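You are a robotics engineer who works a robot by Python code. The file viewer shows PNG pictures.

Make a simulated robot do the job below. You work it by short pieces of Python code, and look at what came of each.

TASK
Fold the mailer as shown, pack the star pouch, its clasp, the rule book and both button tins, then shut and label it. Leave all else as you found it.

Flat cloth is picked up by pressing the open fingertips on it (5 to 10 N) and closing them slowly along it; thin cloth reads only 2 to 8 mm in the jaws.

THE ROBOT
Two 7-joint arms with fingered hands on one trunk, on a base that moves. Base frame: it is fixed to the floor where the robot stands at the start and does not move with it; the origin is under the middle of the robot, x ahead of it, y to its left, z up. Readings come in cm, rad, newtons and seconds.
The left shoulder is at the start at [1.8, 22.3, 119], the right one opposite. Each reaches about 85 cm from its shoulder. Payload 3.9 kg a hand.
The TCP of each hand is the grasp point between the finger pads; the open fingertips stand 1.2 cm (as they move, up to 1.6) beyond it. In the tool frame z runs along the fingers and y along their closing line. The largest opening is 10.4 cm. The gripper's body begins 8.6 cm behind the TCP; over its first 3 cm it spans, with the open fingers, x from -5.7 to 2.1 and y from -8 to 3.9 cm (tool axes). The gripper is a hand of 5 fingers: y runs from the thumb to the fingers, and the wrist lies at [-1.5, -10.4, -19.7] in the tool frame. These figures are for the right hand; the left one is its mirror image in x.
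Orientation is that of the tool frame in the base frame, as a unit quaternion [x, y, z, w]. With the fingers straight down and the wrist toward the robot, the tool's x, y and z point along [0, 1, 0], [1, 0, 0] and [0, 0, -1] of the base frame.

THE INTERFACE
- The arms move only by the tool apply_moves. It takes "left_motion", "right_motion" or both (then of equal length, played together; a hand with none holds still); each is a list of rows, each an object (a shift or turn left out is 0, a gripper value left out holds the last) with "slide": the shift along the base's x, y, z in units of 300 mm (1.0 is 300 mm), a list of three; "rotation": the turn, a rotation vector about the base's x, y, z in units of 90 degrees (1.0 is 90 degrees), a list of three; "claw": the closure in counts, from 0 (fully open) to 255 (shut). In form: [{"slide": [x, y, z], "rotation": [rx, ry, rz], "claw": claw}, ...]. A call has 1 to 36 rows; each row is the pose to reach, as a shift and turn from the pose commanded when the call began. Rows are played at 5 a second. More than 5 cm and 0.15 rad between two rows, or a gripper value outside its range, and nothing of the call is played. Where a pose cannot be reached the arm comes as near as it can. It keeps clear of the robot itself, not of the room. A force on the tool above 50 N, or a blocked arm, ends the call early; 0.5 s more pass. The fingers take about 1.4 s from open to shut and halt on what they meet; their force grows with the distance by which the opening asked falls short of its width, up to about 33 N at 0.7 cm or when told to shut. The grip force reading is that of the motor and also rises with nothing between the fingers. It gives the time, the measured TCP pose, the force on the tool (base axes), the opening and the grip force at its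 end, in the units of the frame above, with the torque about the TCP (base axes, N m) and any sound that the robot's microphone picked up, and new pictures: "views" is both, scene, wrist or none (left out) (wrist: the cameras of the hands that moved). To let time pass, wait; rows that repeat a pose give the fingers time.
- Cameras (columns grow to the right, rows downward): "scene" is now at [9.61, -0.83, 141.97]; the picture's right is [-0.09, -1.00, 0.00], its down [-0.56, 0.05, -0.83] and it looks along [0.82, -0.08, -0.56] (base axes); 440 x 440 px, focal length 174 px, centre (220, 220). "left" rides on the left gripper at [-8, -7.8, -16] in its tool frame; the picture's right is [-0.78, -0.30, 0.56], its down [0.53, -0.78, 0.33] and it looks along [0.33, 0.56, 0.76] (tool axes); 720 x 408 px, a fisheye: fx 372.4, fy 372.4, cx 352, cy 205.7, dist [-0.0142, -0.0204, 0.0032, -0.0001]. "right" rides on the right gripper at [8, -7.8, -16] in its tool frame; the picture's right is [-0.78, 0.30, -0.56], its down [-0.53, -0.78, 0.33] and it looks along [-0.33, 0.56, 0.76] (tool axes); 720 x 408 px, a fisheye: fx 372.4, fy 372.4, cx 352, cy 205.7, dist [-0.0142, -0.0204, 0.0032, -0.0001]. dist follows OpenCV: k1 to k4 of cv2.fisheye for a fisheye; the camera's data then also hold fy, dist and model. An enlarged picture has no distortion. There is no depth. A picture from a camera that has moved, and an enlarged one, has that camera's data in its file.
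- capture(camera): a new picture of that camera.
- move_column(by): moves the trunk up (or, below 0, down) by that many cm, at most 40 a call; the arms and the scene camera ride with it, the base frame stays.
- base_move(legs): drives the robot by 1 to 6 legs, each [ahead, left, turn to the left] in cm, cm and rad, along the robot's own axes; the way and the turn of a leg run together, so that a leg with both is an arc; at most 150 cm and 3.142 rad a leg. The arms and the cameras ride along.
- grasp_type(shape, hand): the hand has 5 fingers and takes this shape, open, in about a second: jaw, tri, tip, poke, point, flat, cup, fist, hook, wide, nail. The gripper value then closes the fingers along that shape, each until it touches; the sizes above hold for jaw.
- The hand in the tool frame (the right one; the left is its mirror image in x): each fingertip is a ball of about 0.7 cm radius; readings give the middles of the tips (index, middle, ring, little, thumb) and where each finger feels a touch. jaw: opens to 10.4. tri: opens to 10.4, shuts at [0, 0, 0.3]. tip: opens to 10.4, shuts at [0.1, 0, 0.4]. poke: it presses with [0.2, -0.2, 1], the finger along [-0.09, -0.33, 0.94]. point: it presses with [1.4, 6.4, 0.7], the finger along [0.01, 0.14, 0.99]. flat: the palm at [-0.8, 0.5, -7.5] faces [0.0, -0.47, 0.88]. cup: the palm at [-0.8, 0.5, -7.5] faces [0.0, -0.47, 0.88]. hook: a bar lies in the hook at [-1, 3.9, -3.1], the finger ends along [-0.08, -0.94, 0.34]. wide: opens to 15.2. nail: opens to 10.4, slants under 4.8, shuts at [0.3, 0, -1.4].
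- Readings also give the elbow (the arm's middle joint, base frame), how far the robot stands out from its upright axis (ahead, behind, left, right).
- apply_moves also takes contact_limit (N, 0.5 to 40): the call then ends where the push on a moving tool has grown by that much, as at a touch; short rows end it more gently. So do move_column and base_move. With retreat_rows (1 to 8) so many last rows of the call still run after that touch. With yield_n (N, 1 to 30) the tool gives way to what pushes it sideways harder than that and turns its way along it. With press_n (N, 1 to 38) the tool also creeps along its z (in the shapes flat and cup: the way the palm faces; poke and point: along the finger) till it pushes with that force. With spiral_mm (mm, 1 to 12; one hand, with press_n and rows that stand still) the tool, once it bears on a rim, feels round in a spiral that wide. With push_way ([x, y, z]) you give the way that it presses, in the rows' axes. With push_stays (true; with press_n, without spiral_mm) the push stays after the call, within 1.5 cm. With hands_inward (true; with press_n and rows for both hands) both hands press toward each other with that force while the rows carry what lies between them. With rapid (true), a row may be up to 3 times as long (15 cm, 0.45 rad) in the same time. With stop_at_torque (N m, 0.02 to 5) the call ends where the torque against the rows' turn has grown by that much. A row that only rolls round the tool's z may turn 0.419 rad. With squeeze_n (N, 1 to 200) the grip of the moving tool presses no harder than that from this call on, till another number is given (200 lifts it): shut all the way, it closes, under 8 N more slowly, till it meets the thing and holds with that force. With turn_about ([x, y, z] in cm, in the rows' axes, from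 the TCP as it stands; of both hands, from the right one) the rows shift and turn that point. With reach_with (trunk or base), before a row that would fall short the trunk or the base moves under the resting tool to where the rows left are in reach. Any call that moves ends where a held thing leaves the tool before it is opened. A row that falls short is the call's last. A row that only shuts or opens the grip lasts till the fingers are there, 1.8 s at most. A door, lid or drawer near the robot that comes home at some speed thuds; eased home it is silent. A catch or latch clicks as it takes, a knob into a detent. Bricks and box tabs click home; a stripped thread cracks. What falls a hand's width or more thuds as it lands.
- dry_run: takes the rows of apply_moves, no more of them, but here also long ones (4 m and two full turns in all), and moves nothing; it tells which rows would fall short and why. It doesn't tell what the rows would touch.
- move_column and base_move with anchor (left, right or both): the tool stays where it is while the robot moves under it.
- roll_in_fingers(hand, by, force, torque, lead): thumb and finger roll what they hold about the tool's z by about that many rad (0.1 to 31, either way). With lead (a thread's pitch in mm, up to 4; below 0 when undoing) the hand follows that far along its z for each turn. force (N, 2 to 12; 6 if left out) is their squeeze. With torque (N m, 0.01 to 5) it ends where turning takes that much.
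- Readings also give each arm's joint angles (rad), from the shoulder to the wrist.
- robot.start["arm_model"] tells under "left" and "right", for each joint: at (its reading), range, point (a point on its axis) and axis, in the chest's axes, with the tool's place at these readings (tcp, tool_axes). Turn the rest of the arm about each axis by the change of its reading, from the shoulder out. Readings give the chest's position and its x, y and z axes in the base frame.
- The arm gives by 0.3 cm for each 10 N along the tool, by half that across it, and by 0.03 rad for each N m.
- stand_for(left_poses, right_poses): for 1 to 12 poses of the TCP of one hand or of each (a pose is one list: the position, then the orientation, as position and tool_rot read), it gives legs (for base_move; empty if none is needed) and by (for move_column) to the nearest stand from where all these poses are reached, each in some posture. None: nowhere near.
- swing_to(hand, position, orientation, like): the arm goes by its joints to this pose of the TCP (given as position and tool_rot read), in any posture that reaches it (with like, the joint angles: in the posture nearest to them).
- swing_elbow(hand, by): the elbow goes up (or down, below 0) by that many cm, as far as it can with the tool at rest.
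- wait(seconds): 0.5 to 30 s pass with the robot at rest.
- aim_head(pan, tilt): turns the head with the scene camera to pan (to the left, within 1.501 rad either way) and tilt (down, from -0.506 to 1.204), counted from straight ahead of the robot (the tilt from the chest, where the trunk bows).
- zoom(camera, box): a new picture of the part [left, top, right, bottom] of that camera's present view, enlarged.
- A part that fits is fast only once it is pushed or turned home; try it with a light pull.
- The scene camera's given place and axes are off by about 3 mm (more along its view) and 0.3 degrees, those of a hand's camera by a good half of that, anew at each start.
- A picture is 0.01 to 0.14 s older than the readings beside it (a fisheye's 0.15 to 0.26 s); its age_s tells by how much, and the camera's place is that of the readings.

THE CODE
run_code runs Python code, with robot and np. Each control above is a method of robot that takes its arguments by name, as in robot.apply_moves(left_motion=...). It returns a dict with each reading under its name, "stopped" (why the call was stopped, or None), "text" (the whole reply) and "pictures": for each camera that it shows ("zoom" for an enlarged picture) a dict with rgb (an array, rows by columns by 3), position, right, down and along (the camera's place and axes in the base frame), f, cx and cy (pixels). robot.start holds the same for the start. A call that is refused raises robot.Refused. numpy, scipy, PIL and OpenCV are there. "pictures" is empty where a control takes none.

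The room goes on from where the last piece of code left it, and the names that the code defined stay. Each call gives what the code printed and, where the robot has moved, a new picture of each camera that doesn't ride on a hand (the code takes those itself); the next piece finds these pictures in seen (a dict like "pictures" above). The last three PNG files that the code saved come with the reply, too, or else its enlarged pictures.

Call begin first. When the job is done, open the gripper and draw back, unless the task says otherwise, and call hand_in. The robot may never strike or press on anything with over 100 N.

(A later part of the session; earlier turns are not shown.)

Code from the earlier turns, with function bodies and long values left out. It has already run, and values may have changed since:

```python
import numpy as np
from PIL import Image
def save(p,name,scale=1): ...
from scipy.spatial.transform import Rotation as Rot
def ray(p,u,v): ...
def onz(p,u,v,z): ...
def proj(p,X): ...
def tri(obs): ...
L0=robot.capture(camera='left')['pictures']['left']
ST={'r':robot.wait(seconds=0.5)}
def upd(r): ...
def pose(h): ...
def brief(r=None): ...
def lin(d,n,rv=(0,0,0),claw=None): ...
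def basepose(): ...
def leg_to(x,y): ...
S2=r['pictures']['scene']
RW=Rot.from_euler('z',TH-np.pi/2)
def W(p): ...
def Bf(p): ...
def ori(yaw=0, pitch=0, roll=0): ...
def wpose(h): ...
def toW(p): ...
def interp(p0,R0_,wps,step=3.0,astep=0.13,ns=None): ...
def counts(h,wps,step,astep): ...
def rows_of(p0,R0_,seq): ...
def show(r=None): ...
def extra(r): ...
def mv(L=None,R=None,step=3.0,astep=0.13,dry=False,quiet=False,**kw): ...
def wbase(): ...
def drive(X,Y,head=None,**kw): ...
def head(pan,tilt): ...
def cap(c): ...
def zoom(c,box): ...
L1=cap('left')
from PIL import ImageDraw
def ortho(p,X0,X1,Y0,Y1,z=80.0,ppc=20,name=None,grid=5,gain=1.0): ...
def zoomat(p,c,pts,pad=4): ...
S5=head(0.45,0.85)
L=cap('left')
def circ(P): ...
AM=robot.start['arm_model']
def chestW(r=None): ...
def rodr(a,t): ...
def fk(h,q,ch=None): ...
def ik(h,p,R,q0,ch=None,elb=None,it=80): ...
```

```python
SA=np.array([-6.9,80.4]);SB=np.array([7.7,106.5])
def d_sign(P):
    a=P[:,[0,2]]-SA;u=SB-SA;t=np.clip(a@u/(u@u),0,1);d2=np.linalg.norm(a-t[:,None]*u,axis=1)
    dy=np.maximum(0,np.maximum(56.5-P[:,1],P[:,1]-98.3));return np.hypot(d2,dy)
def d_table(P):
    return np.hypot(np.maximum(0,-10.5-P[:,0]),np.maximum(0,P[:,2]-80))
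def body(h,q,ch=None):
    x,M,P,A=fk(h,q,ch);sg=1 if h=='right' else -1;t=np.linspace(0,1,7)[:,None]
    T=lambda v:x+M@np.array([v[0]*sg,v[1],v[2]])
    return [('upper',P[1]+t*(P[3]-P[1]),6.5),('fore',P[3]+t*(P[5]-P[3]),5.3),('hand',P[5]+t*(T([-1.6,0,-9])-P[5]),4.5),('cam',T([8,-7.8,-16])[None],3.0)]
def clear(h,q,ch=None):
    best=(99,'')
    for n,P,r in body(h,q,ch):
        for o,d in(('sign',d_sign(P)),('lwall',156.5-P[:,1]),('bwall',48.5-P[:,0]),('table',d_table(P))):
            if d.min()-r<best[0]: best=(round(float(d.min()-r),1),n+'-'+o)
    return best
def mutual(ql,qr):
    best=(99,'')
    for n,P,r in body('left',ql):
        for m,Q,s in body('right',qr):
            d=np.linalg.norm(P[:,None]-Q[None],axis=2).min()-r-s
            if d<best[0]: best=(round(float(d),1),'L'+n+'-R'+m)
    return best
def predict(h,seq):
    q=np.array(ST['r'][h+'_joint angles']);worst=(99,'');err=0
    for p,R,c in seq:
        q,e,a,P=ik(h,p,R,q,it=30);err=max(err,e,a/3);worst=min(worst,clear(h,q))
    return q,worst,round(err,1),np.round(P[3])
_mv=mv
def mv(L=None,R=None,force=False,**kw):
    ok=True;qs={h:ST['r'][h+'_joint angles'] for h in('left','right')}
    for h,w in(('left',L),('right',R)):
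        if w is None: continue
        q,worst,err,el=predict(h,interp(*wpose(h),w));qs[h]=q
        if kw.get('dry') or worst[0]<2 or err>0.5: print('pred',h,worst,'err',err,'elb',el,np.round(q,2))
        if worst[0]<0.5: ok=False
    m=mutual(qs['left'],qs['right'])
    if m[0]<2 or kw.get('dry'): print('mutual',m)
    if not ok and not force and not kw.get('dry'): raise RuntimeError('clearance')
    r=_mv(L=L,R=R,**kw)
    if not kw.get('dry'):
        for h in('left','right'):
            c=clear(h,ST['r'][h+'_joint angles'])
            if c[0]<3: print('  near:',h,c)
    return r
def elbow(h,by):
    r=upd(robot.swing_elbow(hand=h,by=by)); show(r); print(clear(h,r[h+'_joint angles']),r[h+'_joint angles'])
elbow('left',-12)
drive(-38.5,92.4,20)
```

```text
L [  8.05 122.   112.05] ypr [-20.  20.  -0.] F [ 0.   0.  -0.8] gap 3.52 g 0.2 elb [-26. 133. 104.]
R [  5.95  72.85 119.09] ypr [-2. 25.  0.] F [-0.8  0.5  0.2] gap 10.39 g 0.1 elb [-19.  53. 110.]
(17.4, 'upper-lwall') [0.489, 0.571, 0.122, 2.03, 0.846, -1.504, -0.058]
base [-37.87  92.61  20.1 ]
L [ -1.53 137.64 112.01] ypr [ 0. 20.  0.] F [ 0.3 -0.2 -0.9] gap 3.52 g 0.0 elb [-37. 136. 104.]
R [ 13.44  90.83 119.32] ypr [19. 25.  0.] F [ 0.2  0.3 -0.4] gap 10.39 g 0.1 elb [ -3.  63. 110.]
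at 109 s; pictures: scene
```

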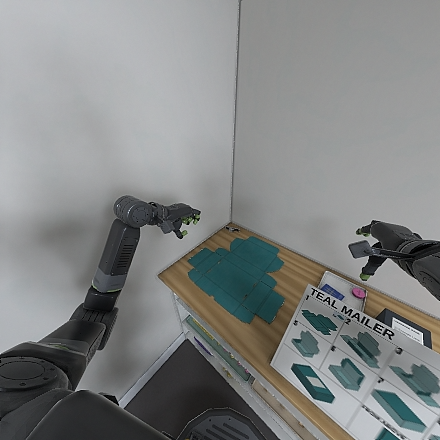

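```python
mv(L=[([5,124,110],ori(-10,20))],quiet=True)
drive(-37.5,101.3)
print(chestW())
for h in('left','right'): print(clear(h,ST['r'][h+'_joint angles']))
qr=ST['r']['right_joint angles']
for pos,o in (([10,120,81],(45,0)),([10,120,81],(20,20)),([10,120,81],(70,10)),([30,120,81],(30,20)),([10,106,81],(60,0)),([-2,120,81],(20,0))):
    for el in ([-15,95,90],[0,75,110],[0,85,125]):
        q,e,a,P=ik('right',np.array(pos,float),ori(*o),qr,elb=el)
        print(pos,o,round(e,1),round(a),np.round(P[3]),clear('right',q),np.round(q,1))
```

```text
base [-37.9  101.49  20.15]
L [  5.24 133.08 110.12] ypr [-10.  20.  -0.] F [-1.2 -0.4 -0.3] gap 3.52 g 0.0 elb [-31. 140. 102.]
R [ 13.82  99.66 119.26] ypr [19. 25.  0.] F [-0.  -0.6 -0.1] gap 10.39 g 0.2 elb [ -3.  72. 110.]
(array([-40.49, 100.5 , 127.16]), array([[ 0.94, -0.34,  0.  ],
       [ 0.34,  0.94,  0.  ],
       [-0.  , -0.  ,  1.  ]]))
(10.1, 'upper-lwall')
(4.2, 'upper-sign')
[10, 120, 81] (45, 0) 0.0 0 [-19.  91.  98.] (4.1, 'fore-sign') [ 0.4 -0.2 -0.3  1.3  0.  -1.1 -0.1]
[10, 120, 81] (45, 0) 0.0 0 [ -2.  83. 110.] (-0.1, 'fore-sign') [ 1.   0.3 -1.5  1.3  0.5 -0.8  0.9]
[10, 120, 81] (45, 0) 0.0 0 [  2.  89. 121.] (1.7, 'fore-sign') [ 1.4  0.1 -2.3  1.3  0.6 -0.6  1.6]
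[10, 120, 81] (20, 20) 0.0 0 [-21.  87.  96.] (5.0, 'hand-table') [ 0.3 -0.  -0.7  1.4 -0.6 -0.9  0.9]
[10, 120, 81] (20, 20) 0.0 0 [ -3.  85. 108.] (2.8, 'fore-sign') [ 0.9  0.2 -1.7  1.4 -0.1 -1.2  1.8]
[10, 120, 81] (20, 20) 0.0 0 [ -0.  92. 118.] (4.7, 'fore-sign') [ 1.3  0.  -2.3  1.4  0.2 -1.2  2.3]
[10, 120, 81] (70, 10) 0.0 0 [-19.  91.  98.] (0.2, 'fore-sign') [ 0.3 -0.2 -0.1  1.3  0.4 -1.1 -0.8]
[10, 120, 81] (70, 10) 0.0 0 [ -1.  80. 110.] (-4.1, 'fore-sign') [ 1.   0.4 -1.6  1.3  0.9 -0.4  0.3]
[10, 120, 81] (70, 10) 0.0 0 [  2.  87. 121.] (-2.7, 'fore-sign') [ 1.4  0.2 -2.4  1.3 -0.4 -0.2  2.2]
[30, 120, 81] (30, 20) 0.0 0 [ -7.  96. 108.] (-0.4, 'fore-sign') [ 0.9 -0.2  0.   0.4 -0.2 -0.2  0.1]
[30, 120, 81] (30, 20) 0.0 0 [ -4.  93. 110.] (-1.8, 'fore-sign') [ 1.  -0.  -1.5  0.4  0.2 -0.2  1.2]
[30, 120, 81] (30, 20) 0.0 0 [ -3.  95. 113.] (-1.1, 'fore-sign') [ 1.2 -0.1 -2.4  0.4  0.4 -0.2  2. ]
[10, 106, 81] (60, 0) 0.0 0 [-24.  91.  97.] (-3.9, 'fore-sign') [ 0.2 -0.3  0.2  1.6  0.2 -1.4 -0.9]
[10, 106, 81] (60, 0) 0.0 0 [ -2.  70. 113.] (-4.5, 'fore-sign') [ 1.   0.7 -1.6  1.6  0.8 -0.6  0.5]
[10, 106, 81] (60, 0) 1.7 2 [  4.  80. 126.] (-4.1, 'fore-sign') [ 1.6  0.4 -2.5  1.6 -0.1 -0.3  2. ]
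[-2, 120, 81] (20, 0) 0.0 0 [-20.  86.  96.] (5.5, 'hand-table') [ 0.3 -0.  -0.9  1.6 -0.3 -1.4  1. ]
[-2, 120, 81] (20, 0) 0.0 0 [ -4.  87. 108.] (3.8, 'upper-sign') [ 0.9  0.2 -1.7  1.6  0.3 -1.4  1.7]
[-2, 120, 81] (20, 0) 0.0 0 [ -0.  93. 118.] (5.5, 'hand-table') [ 1.3  0.  -2.2  1.6  0.6 -1.2  2.1]
at 113 s; pictures: scene
```

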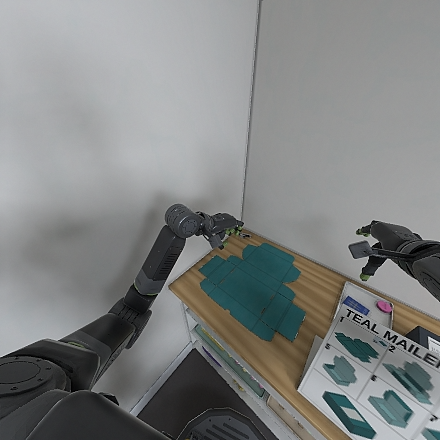

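```python
def shape(h,s,claw=None):
    r=upd(robot.grasp_type(shape=s,hand=h)); extra(r)
    if claw is not None: grip(h,claw)
def grip(h,c,**kw):
    r=upd(robot.apply_moves(**{h+'_motion':[{'claw':int(c)}]},**kw)); extra(r); print(h,'gap',r[h+'_finger_gap'],'g',r[h+'_gripper_force']); return r
shape('right','poke')
mv(L=[([0,138,105],ori(-10,10))],quiet=True)
mv(R=[([3,110,116],ori(25,20))])
elbow('right',-12)
```

```text
L [  0.17 138.15 104.98] ypr [-10.  10.  -0.] F [ 0.7  0.8 -0.3] gap 3.52 g 0.0 elb [-36. 142. 103.]
R [  2.77 109.8  116.12] ypr [25. 20.  0.] F [ 0.1  1.5 -0.5] gap 0.02 g 0.0 elb [  1.  80. 114.]
L [  0.16 138.16 104.98] ypr [-10.  10.  -0.] F [ 0.2 -0.2 -0.4] gap 3.52 g 0.0 elb [-36. 142. 103.]
R [  2.85 110.03 116.15] ypr [25. 20.  0.] F [-0.2  0.3  0.6] gap 0.02 g 0.0 elb [  1.  80. 114.]
  > right hand out of reach, approached as far as the arm can: row 1
(3.8, 'upper-sign') [1.091, 0.4, -0.941, 2.375, 0.391, -2.007, 1.11]
at 119 s; pictures: scene
```

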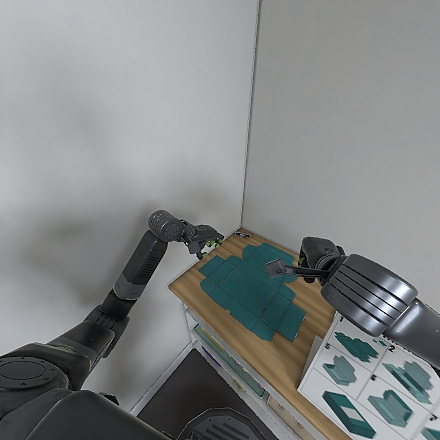

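```python
def swing(h,pos,R,elb,go=True):
    q0=np.array(ST['r'][h+'_joint angles']); q,e,a,P=ik(h,np.array(pos,float),R,q0,elb=elb,it=120)
    path=[q0+(q-q0)*t for t in np.linspace(0,1,15)]
    w=min(clear(h,x) for x in path); o='left' if h=='right' else 'right'; qo=ST['r'][o+'_joint angles']
    m=min(mutual(*( (x,qo) if h=='left' else (qo,x))) for x in path)
    print('swing',np.round(q,2),'err',round(e,1),round(a),'elb',np.round(P[3]),w,m,'min tcp z',round(min(fk(h,x)[0][2] for x in path),1))
    if go and w[0]>1.5 and e<0.5:
        r=upd(robot.swing_to(hand=h,position=[float(v) for v in Bf(pos)],orientation=[float(v) for v in (RW*R).as_quat()],like=[float(v) for v in q])); show(r); print(r[h+'_joint angles'])
swing('right',[6,116,102],ori(25,35),[-20,82,95],go=False)
swing('right',[6,116,108],ori(25,50),[-20,82,95],go=False)
swing('right',[0,116,100],ori(30,25),[-20,82,95],go=False)
```

```text
swing [ 0.24  0.09 -0.75  2.11 -0.54 -1.22  0.67] err 0.0 0 elb [-20.  82.  96.] (3.1, 'upper-sign') (10.3, 'Lcam-Rcam') min tcp z 102.0
swing [ 0.22  0.12 -0.78  2.18 -0.74 -1.07  0.75] err 0.0 0 elb [-20.  81.  96.] (3.1, 'upper-sign') (10.7, 'Lcam-Rcam') min tcp z 108.0
swing [ 0.23  0.11 -0.83  2.21 -0.41 -1.42  0.62] err 0.0 0 elb [-20.  82.  96.] (3.1, 'upper-sign') (11.2, 'Lcam-Rcam') min tcp z 100.0
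at 119 s; pictures: none, as the robot has not moved
```

```python
swing('right',[4,117,100],ori(28,25),[-20,82,95])
S=head(0.12,0.85); save(S,'a.png',2)
```

```text
swing [ 0.28  0.06 -0.74  2.09 -0.38 -1.36  0.59] err 0.0 0 elb [-19.  84.  96.] (3.1, 'upper-sign') (9.6, 'Lcam-Rcam') min tcp z 100.0
L [  0.14 138.19 105.  ] ypr [-10.  10.  -0.] F [-0.7 -0.2 -0.2] gap 3.52 g 0.0 elb [-36. 142. 103.]
R [  3.99 116.93  99.96] ypr [28. 25.  0.] F [-0.7 -0.2 -0.4] gap 0.02 g 0.1 elb [ -7.  79. 103.]
[0.686, 0.346, -1.159, 2.098, -0.176, -1.518, 1.098]
at 121 s; pictures: scene, a.png
```

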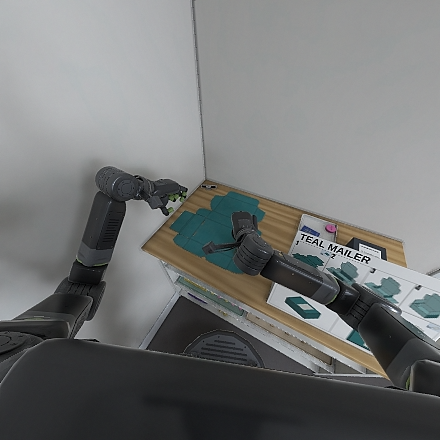

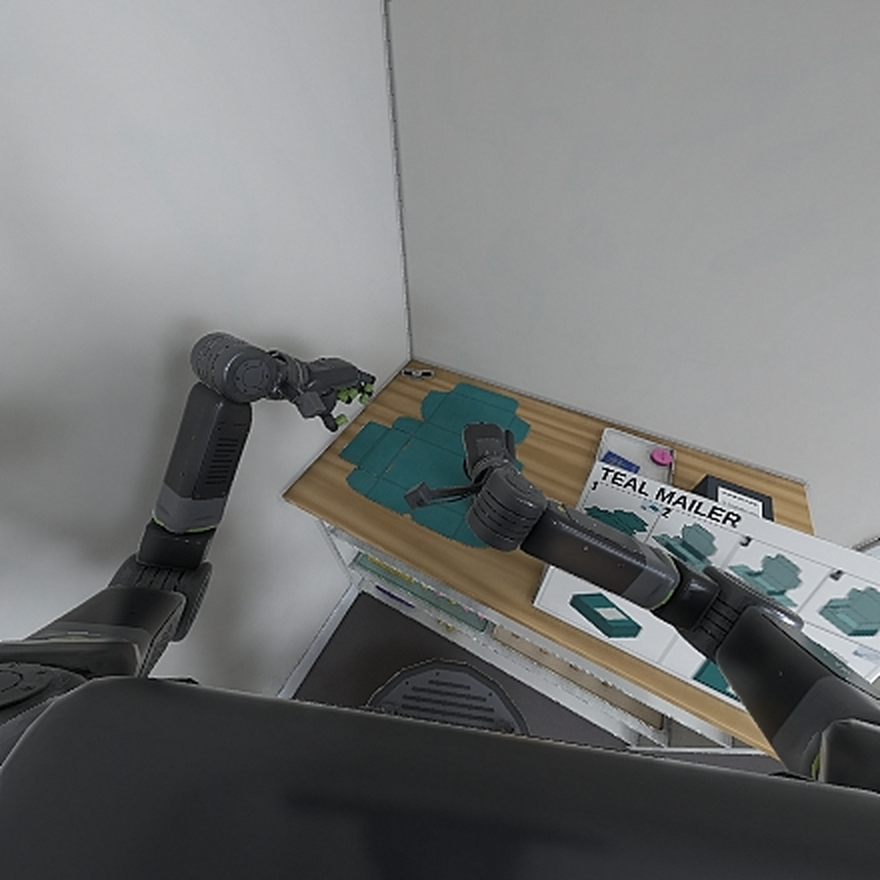

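```python
elbow('right',-8)
mv(R=[([13,123,90],ori(30,10)),([13,123,83],ori(30,10))])
r=mv(R=[([13,123,80.3],None)],step=0.5,contact_limit=3)
print(r['text'])
```

```text
L [  0.01 138.2  105.16] ypr [-10.  10.  -0.] F [ 0.   0.1 -0.1] gap 3.52 g 0.0 elb [-36. 142. 103.]
R [  4.06 116.92 100.08] ypr [28. 25.  0.] F [0.6 0.2 0.1] gap 0.02 g 0.1 elb [-21.  85.  96.]
(12.2, 'hand-sign') [0.232, 0.003, -0.693, 2.101, -0.396, -1.344, 0.513]
L [  0.13 138.24 105.02] ypr [-10.  10.  -0.] F [-0.4  0.5  0. ] gap 3.52 g 0.1 elb [-36. 142. 103.]
R [ 13.09 123.06  82.85] ypr [30. 10. -0.] F [0.4 0.1 1.4] gap 0.02 g 0.2 elb [-12.  88. 100.]
L [  0.13 138.26 104.99] ypr [-10.  10.  -0.] F [ 0.8 -0.1  0.8] gap 3.52 g 0.1 elb [-36. 142. 102.]
R [ 13.   122.94  81.24] ypr [30. 10. -0.] F [ 0.1 -0.   0.5] gap 0.02 g 0.0 elb [-13.  88. 100.]
  > stopped in row 6 (right hand): the force on the tool changed by as much as was asked; the commanded pose now lies on the row's line, as far along as the tool got
time_s: 126.4
left_position: [129.97, 47.17, 104.99]
left_tool_rot: [0.992, 0.087, 0.005, 0.087]
left_contact_force: [0.2, -0.8, 0.8]
left_wrist_torque: [0.01, -0.01, 0.01]
left_finger_gap: 3.52
left_gripper_force: 0.1
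left_shape: nail
left_fingertips: [[-0.17, 2.39, -1.43], [0.91, -0.46, -4.74], [2.5, -0.7, -5.6], [3.76, -0.86, -6.25], [-0.2, -2.61, -1.47]]
left_joint angles: [0.48, 0.504, -0.115, 2.014, 0.808, -1.532, -0.063]
left_elbow: [121.64, 82.3, 102.5]
right_position: [119.97, 29.83, 81.24]
right_tool_rot: [0.903, 0.421, 0.034, 0.081]
right_contact_force: [0.0, -0.1, 0.5]
right_wrist_torque: [-0.04, 0.01, 0.0]
right_finger_gap: 0.02
right_gripper_force: 0.0
right_shape: poke
right_fingertips: [[0.34, -0.2, 0.13], [-0.9, -0.31, -4.66], [-2.48, -0.71, -5.56], [-3.71, -0.96, -6.09], [0.58, -0.3, -4.08]]
right_joint angles: [0.548, 0.01, -0.827, 1.22, -0.133, -0.942, 0.754]
right_elbow: [78.38, 41.88, 99.77]
right joints allow a turn about the tool's z of: [0.524, -1.745]
trunk travel left (down, up): [-38.6, 0.6]
robot x, y, heading: [82.38, 70.33, -0.87]
stands out: [59.1, 30.5, 45.2, 28.8]
chest position: [80.47, 72.35, 127.15]
chest axes: [[0.6445, -0.7646, -0.0018], [0.7646, 0.6445, -0.0013], [0.0022, -0.0006, 1.0]]
head pan, tilt: [0.122, 0.852]
stops so far: 2
stopped in row 6 (right hand): the force on the tool changed by as much as was asked; the commanded pose now lies on the row's line, as far along as the tool got
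at 126 s; pictures: scene
```

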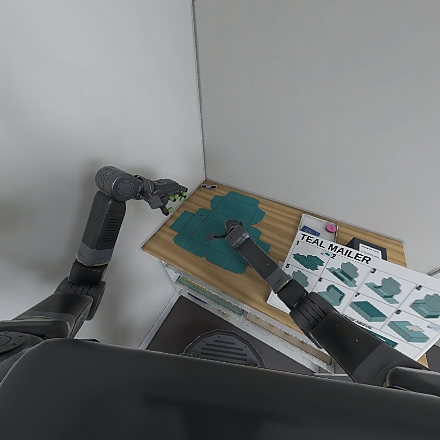

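```python
DOWN=[0,0,-1]
def press(h,n,stay=True,rows=4,**kw):
    r=upd(robot.apply_moves(**{h+'_motion':[{}]*rows},press_n=n,push_way=DOWN,push_stays=stay,**kw)); show(r); return r
def tips(h):
    p,R=wpose(h); return p+R.apply(np.array(ST['r'][h+'_fingertips'],float))
press('right',8)
grip('left',150)
mv(L=[([-1.5,133,90],ori(-10,10)),([-1.5,133,82.5],ori(-10,10))])
r=mv(L=[([-1.5,133,78.5],None)],step=0.5,contact_limit=2.5)
print(tips('left'))
L=cap('left'); save(L,'a.png',1.5)
Rr=cap('right'); save(Rr,'b.png',1.5)
```

```text
L [  0.07 138.24 105.13] ypr [-10.  10.  -0.] F [0.6 1.  0.3] gap 3.52 g 0.0 elb [-36. 142. 102.]
R [ 12.97 122.98  81.2 ] ypr [30. 10. -0.] F [-0.5 -3.1  9. ] gap 0.02 g 0.1 elb [-13.  88. 100.]
  > right_touch: [[0.49, 0.19, 0.96], -, -, -, -]
  > right_touch: [[0.54, 0.31, 0.94], -, -, -, -]
left gap 4.33 g 0.1
L [ -1.44 133.23  82.65] ypr [-10.  10.  -0.] F [-0.2 -0.2 -0.4] gap 4.33 g 0.1 elb [-45. 135.  97.]
R [ 12.95 123.19  81.26] ypr [30. 11. -0.] F [-0.3 -0.2  7.5] gap 0.02 g 0.0 elb [-13.  88. 100.]
  > right_touch: [[0.35, 0.64, 1.21], -, -, -, -]
L [ -1.49 132.84  79.85] ypr [-10.  10.  -0.] F [ 0.1 -0.9 -0.1] gap 4.3 g 0.0 elb [-45. 134.  97.]
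R [ 13.06 123.04  81.3 ] ypr [30. 11. -0.] F [1.9 1.3 6.8] gap 0.02 g 0.0 elb [-13.  88. 100.]
  > left_touch: [-, -, -, -, [0.33, -3.22, -0.72]]
  > right_touch: [[0.58, -0.18, 0.89], -, -, -, -]
  > stopped in row 8 (left hand): the force on the tool changed by as much as was asked; the commanded pose now lies on the row's line, as far along as the tool got
[[  0.96 132.32  81.68]
 [ -2.58 133.98  84.43]
 [ -2.68 135.62  85.23]
 [ -2.73 136.91  85.84]
 [ -4.55 133.25  80.79]]
at 133 s; pictures: scene, a.png, b.png
```

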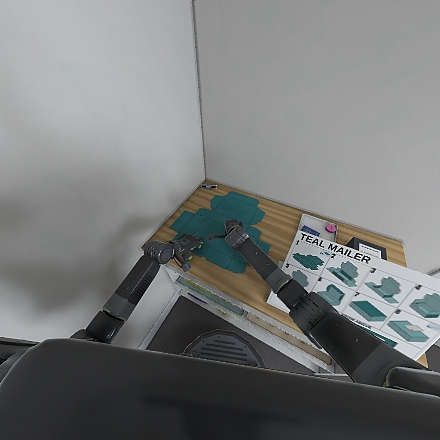

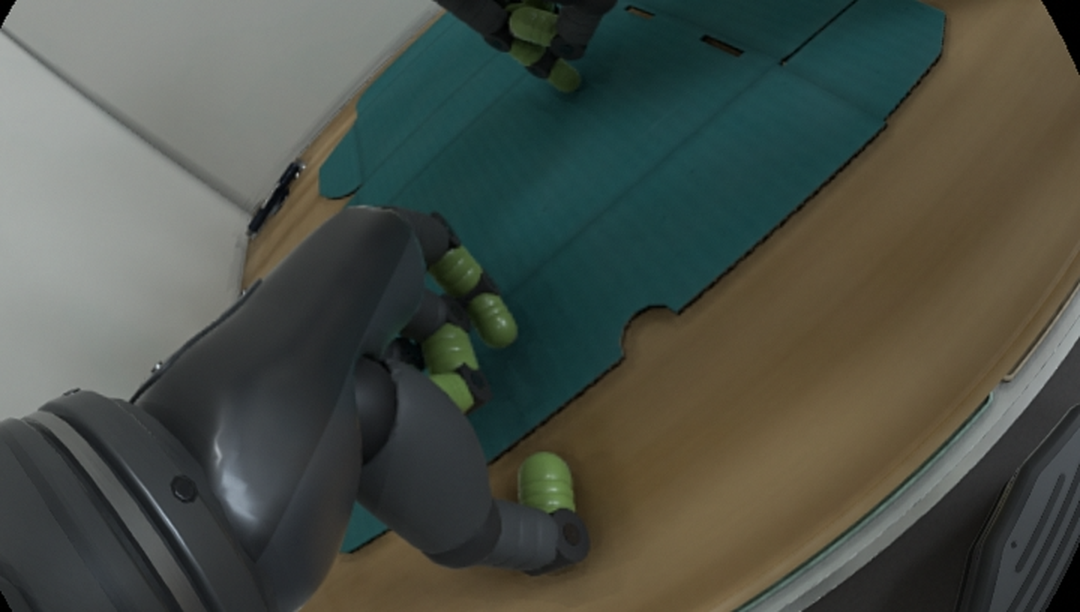

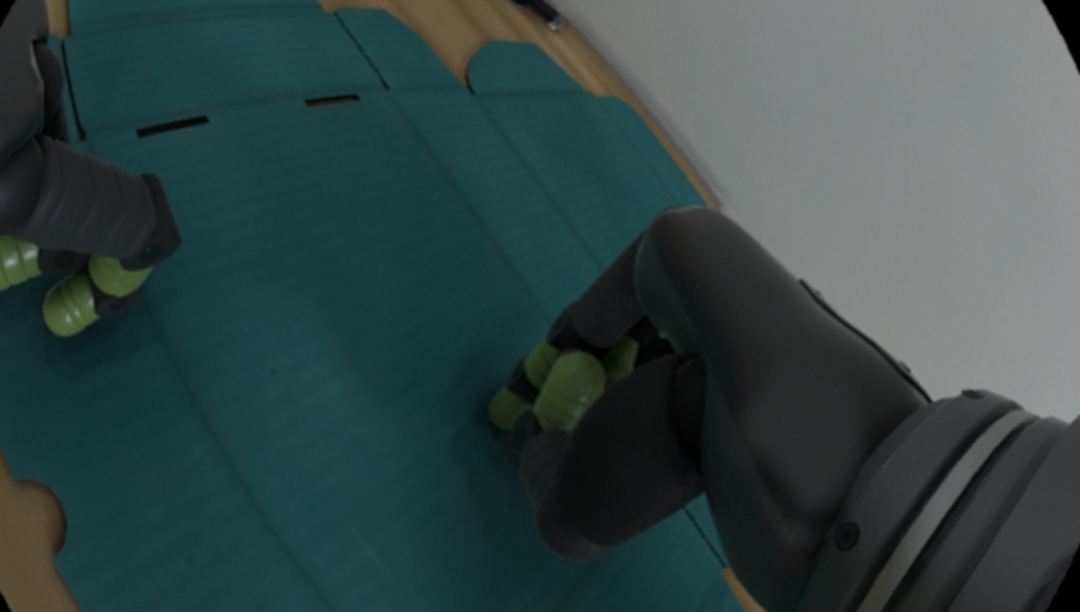

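```python
p,R=wpose('left')
r=mv(L=[(p+[2.0,0,0],None)],step=0.4,press_n=2.5,push_way=DOWN)
L=cap('left'); Z1=zoom('left',[260,200,500,336]);
p,R=wpose('left')
r=mv(L=[(p+[0.8,0,0],None)],step=0.3,press_n=2.5,push_way=DOWN)
Z2=zoom('left',[260,200,500,336]);
Image.fromarray(np.vstack([Z1['rgb'],Z2['rgb']])).save('a.png')
print(tips('left'))
```

```text
L [  0.37 132.88  79.78] ypr [-10.  10.  -0.] F [-3.8  1.   4.1] gap 4.28 g 0.1 elb [-43. 134.  97.]
R [ 12.79 123.11  81.29] ypr [30. 11. -0.] F [-0.4 -1.   9.6] gap 0.02 g 0.1 elb [-13.  88. 100.]
  > left_touch: [-, -, -, -, [0.3, -2.92, -0.72]]
  > right_touch: [[0.48, 0.1, 0.96], -, -, -, -]
L [  1.22 132.74  79.74] ypr [-10.  10.  -0.] F [-4.   1.5  2.3] gap 4.28 g 0.1 elb [-42. 134.  97.]
R [ 12.89 123.15  81.37] ypr [30. 11. -0.] F [ 0.8 -1.3  9. ] gap 0.02 g 0.1 elb [-13.  88. 100.]
  > left_touch: [-, -, -, -, [0.29, -2.58, -0.66]]
  > right_touch: [[0.49, 0.36, 0.98], -, -, -, -]
[[  3.67 132.22  81.57]
 [  0.13 133.87  84.33]
 [  0.03 135.51  85.12]
 [ -0.02 136.8   85.73]
 [ -2.02 133.13  80.74]]
at 136 s; pictures: scene, a.png
```

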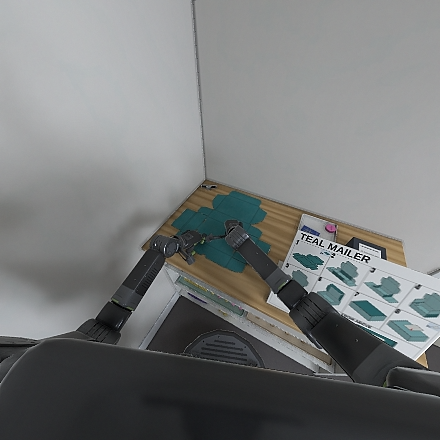

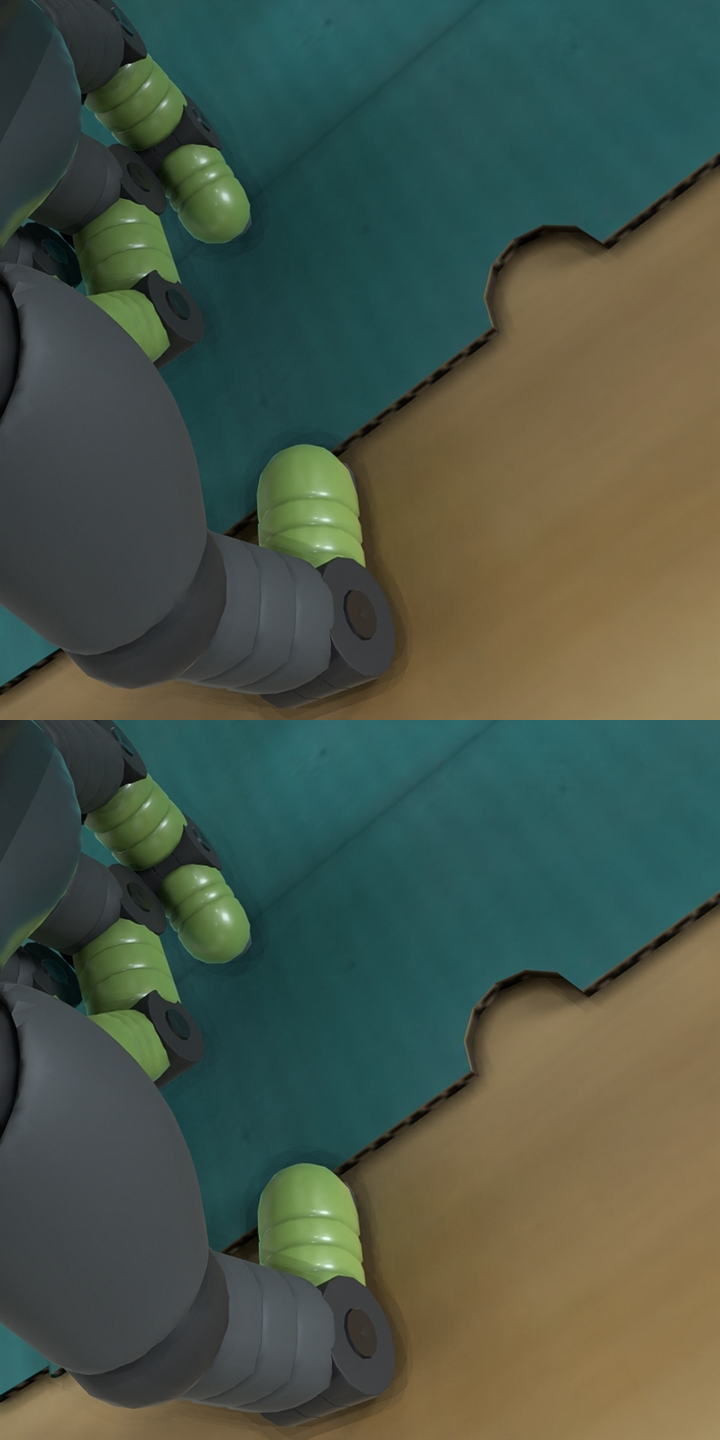

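```python
p,R=wpose('left')
r=mv(L=[(p+[0.25,0,0.6],None),(p+[0.6,0,1.5],None)],step=0.3)
Z2=zoom('left',[260,200,500,336]);
L=cap('left')
Image.fromarray(np.vstack([L['rgb'],Z2['rgb']])).save('a.png')
print(tips('left'))
```

```text
L [  1.89 132.81  81.22] ypr [-10.  10.  -0.] F [0.4 0.7 0.9] gap 4.33 g 0.1 elb [-41. 134.  97.]
R [ 12.8  123.16  81.29] ypr [30. 11. -0.] F [-0.8 -1.1  9.5] gap 0.02 g 0.1 elb [-12.  88. 100.]
  > right_touch: [[0.54, 0.57, 1.1], -, -, -, -]
[[  4.34 132.29  83.05]
 [  0.79 133.94  85.8 ]
 [  0.68 135.58  86.6 ]
 [  0.63 136.87  87.21]
 [ -1.19 133.26  82.2 ]]
at 138 s; pictures: scene, a.png
```

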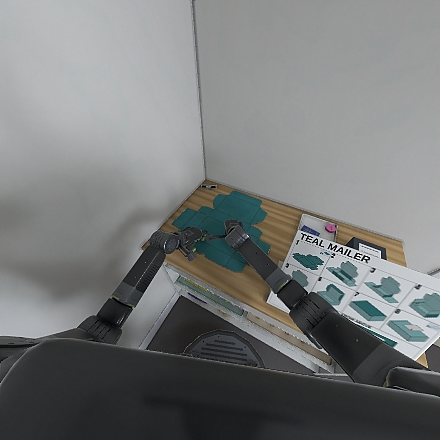

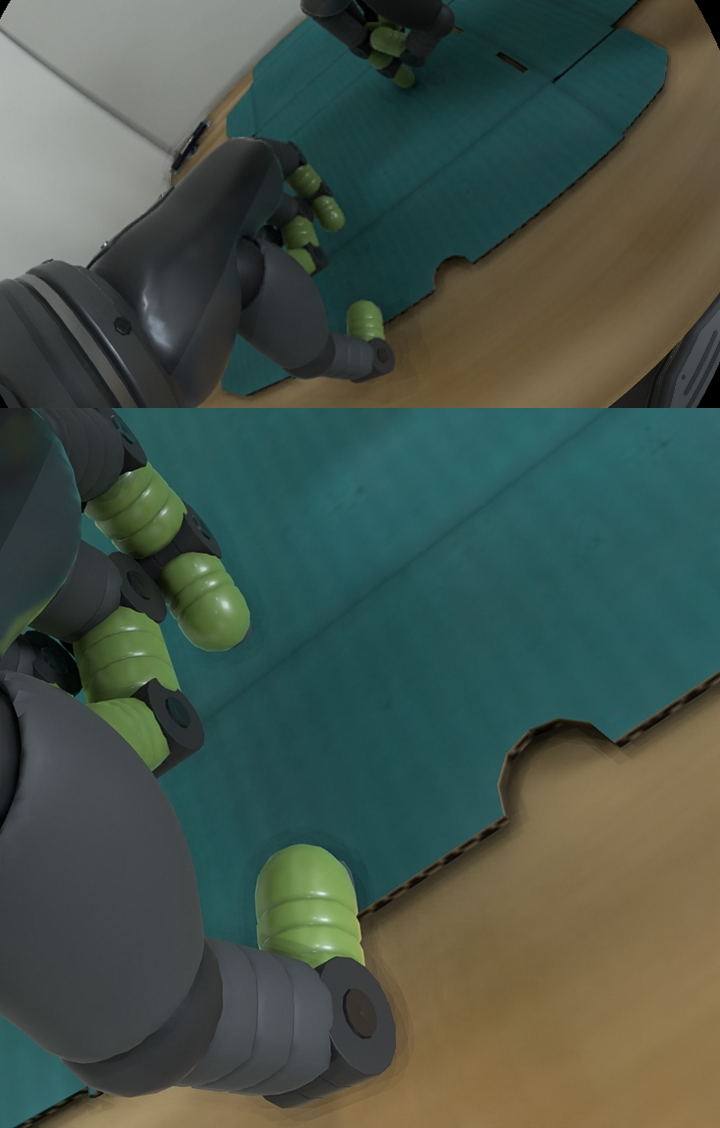

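```python
HD=7.43;HL=11.3;HW=6.05;EL=11.0;LH=10.25
x1=HD+6.1;x2=x1+14.45
PAN={'base':(None,None,None,[(-HD,-HL),(HD,-HL),(HD,HL),(-HD,HL)]),
 'F':('base',(-HD,0),(0,1),[(-HD,-EL),(-HD,EL),(-HD-HW,EL),(-HD-HW,-EL)]),
 'B':('base',(HD,0),(0,-1),[(HD,-EL),(HD,EL),(x1,EL),(x1,-EL)]),
 'lid':('B',(x1,0),(0,-1),[(x1,-LH),(x1,LH),(x2,LH),(x2,-LH)]),
 'tuck':('lid',(x2,0),(0,-1),[(x2,-9.8),(x2,9.8),(x2+4,9.8),(x2+5.4,8.4),(x2+5.4,-8.4),(x2+4,-9.8)])}
for n,s in(('L',1),('R',-1)):
    PAN['eF'+n]=('F',(0,s*EL),(s,0),[(-HD-.25,s*EL),(-HD-.25,s*18),(-HD-4.2,s*18),(-HD-5.5,s*15.5),(-HD-5.8,s*EL)])
    PAN['eB'+n]=('B',(0,s*EL),(s,0),[(HD+.25,s*EL),(HD+.25,s*18),(HD+4.2,s*18),(HD+5.5,s*15.5),(HD+5.8,s*EL)])
    PAN['o'+n]=('base',(0,s*HL),(s,0),[(-HD,s*HL),(HD,s*HL),(HD,s*17.35),(-HD,s*17.35)])
    PAN['s'+n]=('o'+n,(0,s*17.35),(s,0),[(-HD,s*17.35),(HD,s*17.35),(HD,s*17.9),(-HD,s*17.9)])
    PAN['i'+n]=('s'+n,(0,s*17.9),(s,0),[(-7.1,s*17.9),(7.1,s*17.9),(6.9,s*23.95),(-6.9,s*23.95)])
    PAN['w'+n]=('lid',(0,s*LH),(s,0),[(x1+.1,s*LH),(x2-.7,s*LH),(x2-2.5,s*15.4),(x1+6.3,s*15.4),(x1+3,s*13.7),(x1+.8,s*11.8)])
BOX=dict(X=11.5,Y=127.8,yaw=0.0,z=80.15); ANG={}
def ptf(n,ang=None,box=None):
    ang=ANG if ang is None else ang; box=box or BOX
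    par,o,a,_=PAN[n]
    if par is None:
        T=np.eye(4);T[:3,:3]=Rot.from_euler('z',box['yaw'],degrees=True).as_matrix();T[:3,3]=[box['X'],box['Y'],box['z']];return T
    Q=rodr(np.array([*a,0.]),np.radians(ang.get(n,0)));o=np.array([*o,0.]);T=np.eye(4);T[:3,:3]=Q;T[:3,3]=o-Q@o
    return ptf(par,ang,box)@T
def ppt(n,pts,ang=None,box=None):
    P=np.atleast_2d(np.array(pts,float))
    if P.shape[1]==2:P=np.c_[P,np.zeros(len(P))]
    T=ptf(n,ang,box);o=P@T[:3,:3].T+T[:3,3];return o[0] if np.ndim(pts)==1 else o
def b2w(x,y,z=0): return ppt('base',[x,y,z])
def w2b(P):
    T=ptf('base');return (np.array(P,float)-T[:3,3])@T[:3,:3]
def outline(n,ang=None,box=None,k=8):
    V=ppt(n,PAN[n][3],ang,box);V=np.vstack([V,V[:1]])
    return np.vstack([np.linspace(V[i],V[i+1],k) for i in range(len(V)-1)])
def over(p,scale=2,gain=1.3,model=True,names=None):
    I=Image.fromarray(np.clip(p['rgb']*float(gain),0,255).astype(np.uint8));I=I.resize((int(I.width*scale),int(I.height*scale)),Image.LANCZOS);d=ImageDraw.Draw(I)
    if model:
      for n in names or PAN:
        P=outline(n)
        if ((P-p['position'])@p['along']).min()<1: continue
        d.line([tuple(x) for x in proj(p,P)*scale],fill=(255,60,60),width=1)
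    return I
def tealmask(p):
    a=p['rgb'].astype(float);return (a[...,1]>a[...,0]*1.25+3)&(a[...,2]>a[...,0]*1.25+3)&(a[...,1]>a[...,2]*0.85)
p,R=wpose('left');q,_=wpose('right')
mv(L=[(p+[-2,0,4],None),([-4,140,100],None)],R=[(q+[0,0,4],None),([-8,110,98],ori(30,15))],quiet=True)
S=head(0.15,0.8)
Z=zoomat(S,'scene',[[-8,100,80],[-8,152,80],[47,100,80],[47,152,80]]); over(Z).save('a.png')
ortho(Z,-12,50,92,158,80.2,15,'b.png',gain=1.3)
```

```text
at 142 s; pictures: scene, a.png, b.png
```

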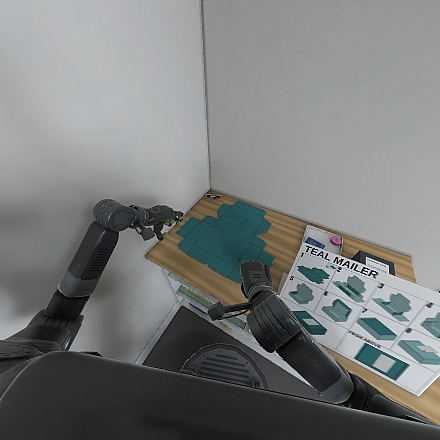

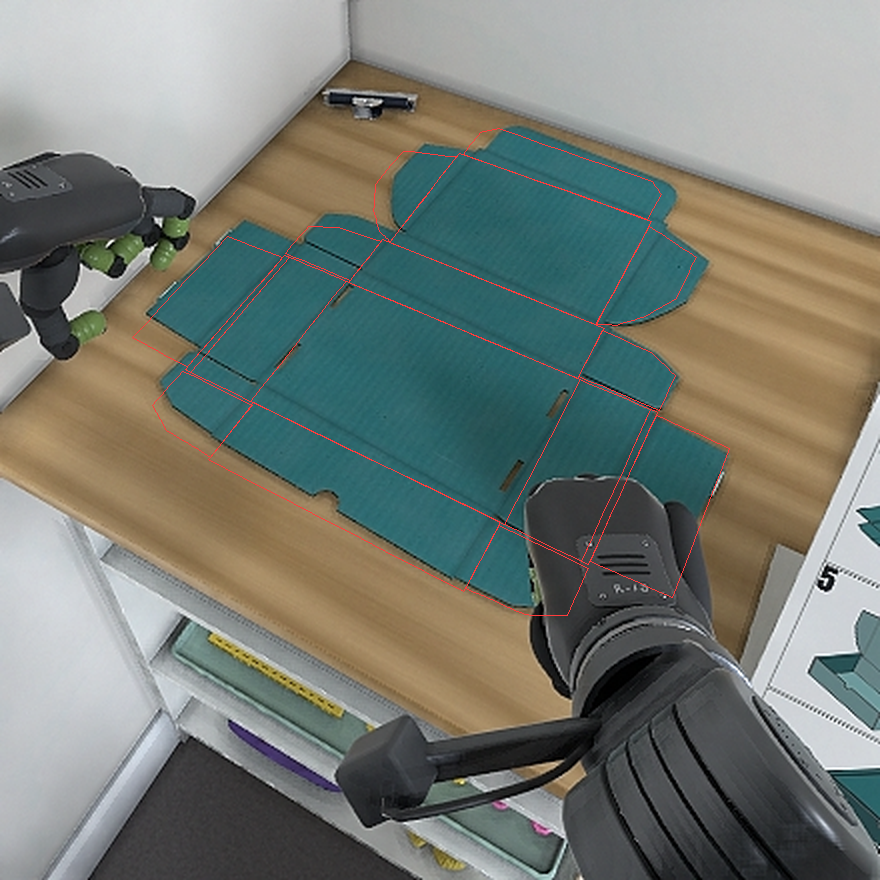

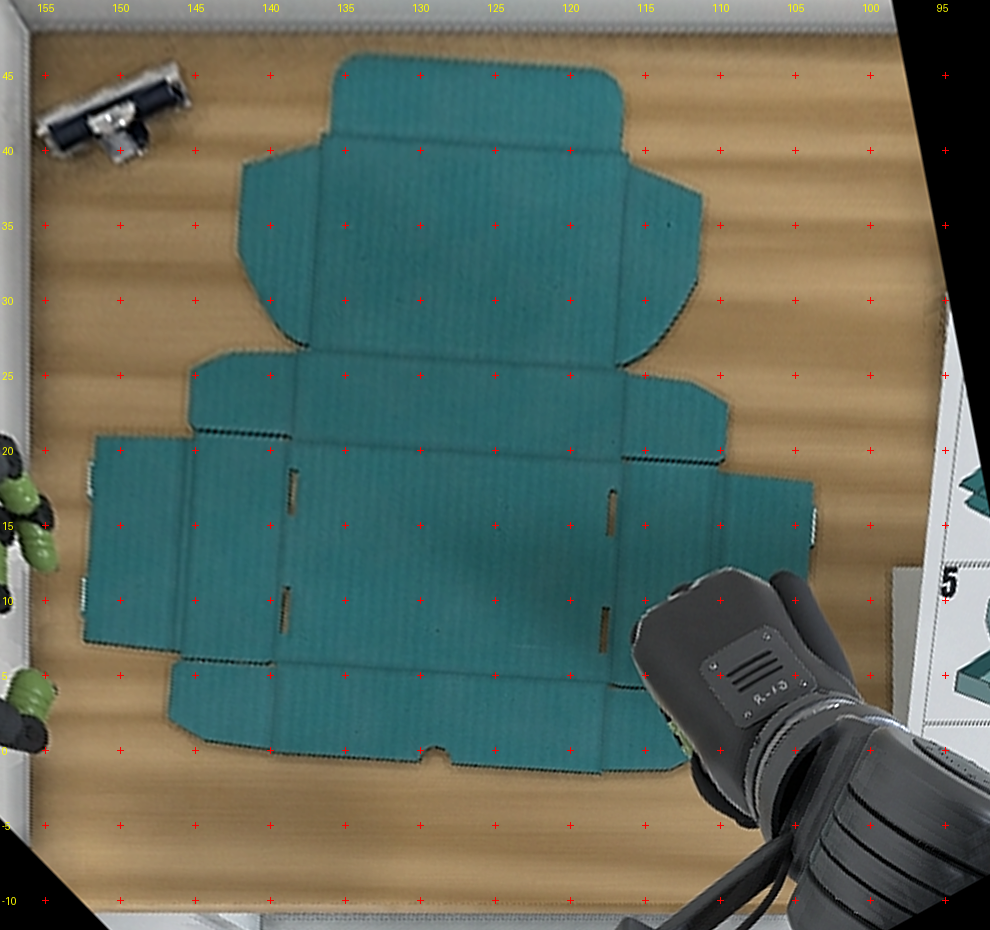

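```python
BOX.update(X=12.5,Y=128.05,yaw=-3.4)
grip('left',0); shape('left','poke')
a=b2w(1,7.5);b=b2w(1,-7.5)
oL=ori(-25,10);oR=ori(35,10)
mv(L=[([a[0],a[1],88],oL),([a[0],a[1],81.9],oL)],R=[([b[0],b[1],88],oR),([b[0],b[1],81.9],oR)],quiet=True)
r=upd(robot.apply_moves(left_motion=[{}]*5,right_motion=[{}]*5,press_n=5,push_way=DOWN)); show(r)
```

```text
left gap 9.87 g 0.1
pred right (1.5, 'fore-sign') err 0.0 elb [-12.  85. 100.] [ 0.53  0.1  -0.81  1.31  0.01 -0.92  0.61]
  near: right (1.6, 'fore-sign')
L [ 14.16 135.42  81.28] ypr [-25.  10.   0.] F [ 0.4 -1.   5.6] gap 0.0 g 0.0 elb [-27. 136. 103.]
R [ 13.16 120.66  81.28] ypr [35. 10. -0.] F [-0.3  1.1  5.6] gap 0.02 g 0.1 elb [-11.  85. 100.]
  > left_touch: [[-0.49, 0.43, 1.14], -, -, -, -]
  > right_touch: [[0.51, 0.34, 1.08], -, -, -, -]
at 154 s; pictures: scene
```

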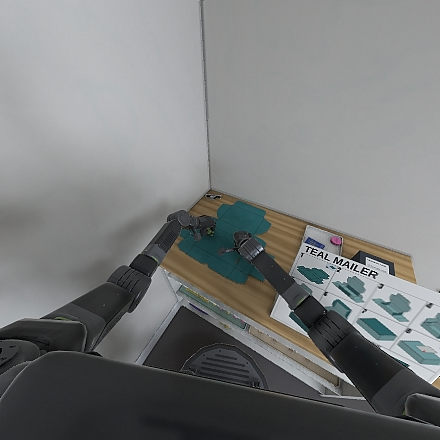

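```python
def drag(X,Y,yaw,hands=('left','right'),n=5,turnhands=False,step=1.5,k=1):
    wp={h:[] for h in hands};B0=dict(BOX)
    for t in np.linspace(0,1,k+1)[1:]:
        Q=Rot.from_euler('z',(yaw-B0['yaw'])*t,degrees=True); c0=np.array([B0['X'],B0['Y'],0]);c1=c0+(np.array([X,Y,0])-c0)*t
        for h in hands:
            p,R=wpose(h); wp[h].append((c1+Q.apply(p-c0),Q*R if turnhands else R))
    r=mv(L=wp.get('left'),R=wp.get('right'),step=step,press_n=n,push_way=DOWN)
    BOX.update(X=X,Y=Y,yaw=yaw); return r
drag(-1.3,128,0)
S=head(0.15,0.95)
Z=zoomat(S,'scene',[[-18,100,80],[-18,152,80],[35,100,80],[35,152,80]]); over(Z).save('a.png')
```

```text
L [ -0.08 135.52  81.39] ypr [-25.  11.   0.] F [2.3 0.5 5.3] gap 0.0 g 0.0 elb [-42. 139.  99.]
R [ -0.15 120.57  81.29] ypr [35. 10. -0.] F [2.5 0.2 5.2] gap 0.02 g 0.1 elb [-20.  83.  96.]
  > left_touch: [[-0.53, 0.32, 1.15], -, -, -, -]
  > right_touch: [[0.48, 0.48, 1.08], -, -, -, -]
at 158 s; pictures: scene, a.png
```

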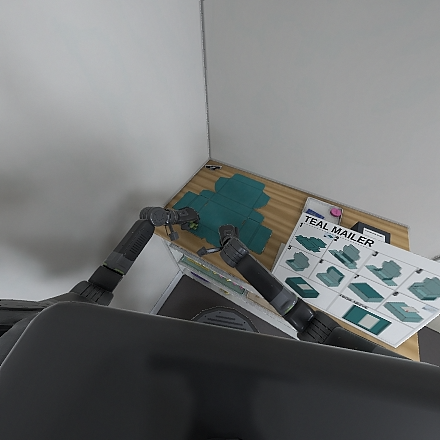

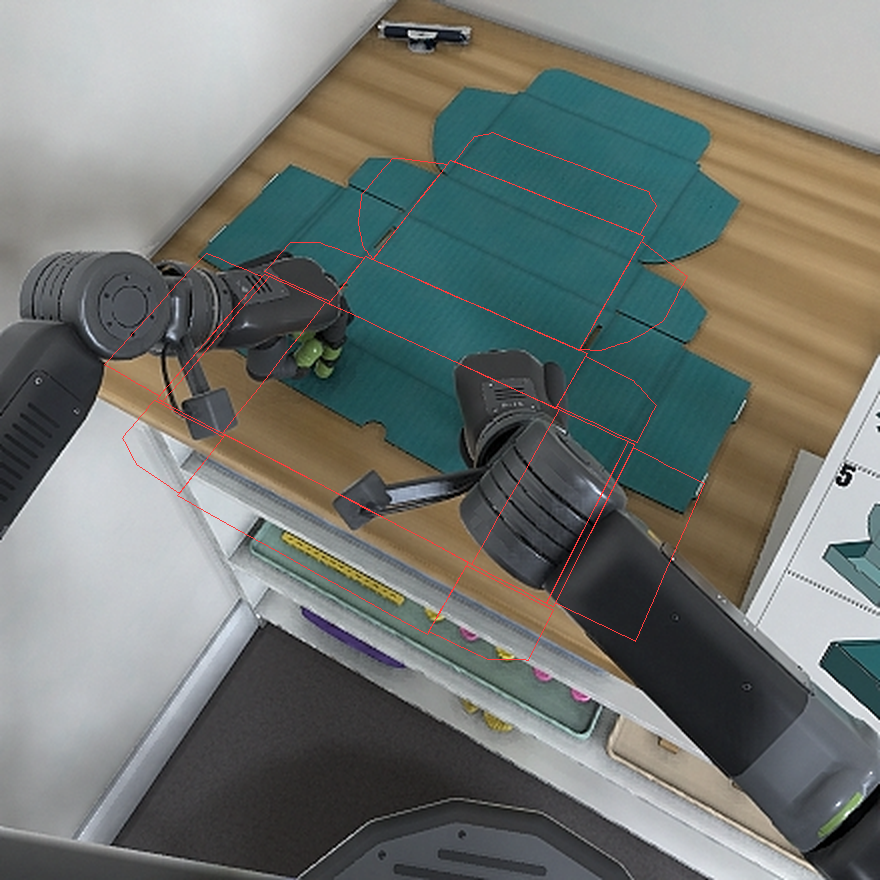

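```python
p,R=wpose('left');q,_=wpose('right')
mv(L=[(p+[0,0,4],None),([5,132,92],ori(-10,0))],R=[(q+[0,0,4],None),([-12,106,95],ori(30,15))],quiet=True)
shape('left','jaw')
S=cap('scene');Z=zoomat(S,'scene',[[-18,100,80],[-18,152,80],[45,100,80],[45,152,80]])
ortho(Z,-18,50,92,158,80.2,14,'a.png',gain=1.3)
mv(L=[([12,127,84],ori(0,0)),([12,127,82],ori(0,0))],quiet=True)
press('left',8,stay=False,rows=5)
p,R=wpose('left')
mv(L=[(p+[-3,0,0],None)],step=1,press_n=8,push_way=DOWN)
Z=zoomat(S,'scene',[[-18,100,80],[-18,152,80],[45,100,80],[45,152,80]])
ortho(Z,-18,50,92,158,80.2,14,'b.png',gain=1.3)
```

```text
pred right (7.7, 'hand-table') err 0.8 elb [-27.  71.  96.] [-0.06  0.36 -1.02  2.49 -0.54 -1.55  0.76]
L [ 12.27 126.93  81.24] ypr [0. 1. 0.] F [-2.9  1.1  9. ] gap 10.35 g 0.0 elb [-29. 134. 101.]
R [-12.11 106.2   94.67] ypr [30. 15.  0.] F [ 1.  -0.2  1.2] gap 0.02 g 0.1 elb [-19.  71.  98.]
  > left_touch: [-, [0.9, 6.07, 1.25], -, -, [-0.13, -6.04, 0.93]]
L [  9.35 126.77  81.18] ypr [-0.  1. -0.] F [3.2 0.4 6.6] gap 9.68 g 0.0 elb [-31. 134. 100.]
R [-12.02 106.16  94.66] ypr [30. 15.  0.] F [0.1 0.1 0. ] gap 0.02 g 0.1 elb [-19.  71.  98.]
  > left_touch: [-, [0.98, 6.65, 1.03], -, -, [0.06, -6.01, 0.84]]
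at 167 s; pictures: scene, a.png, b.png
```

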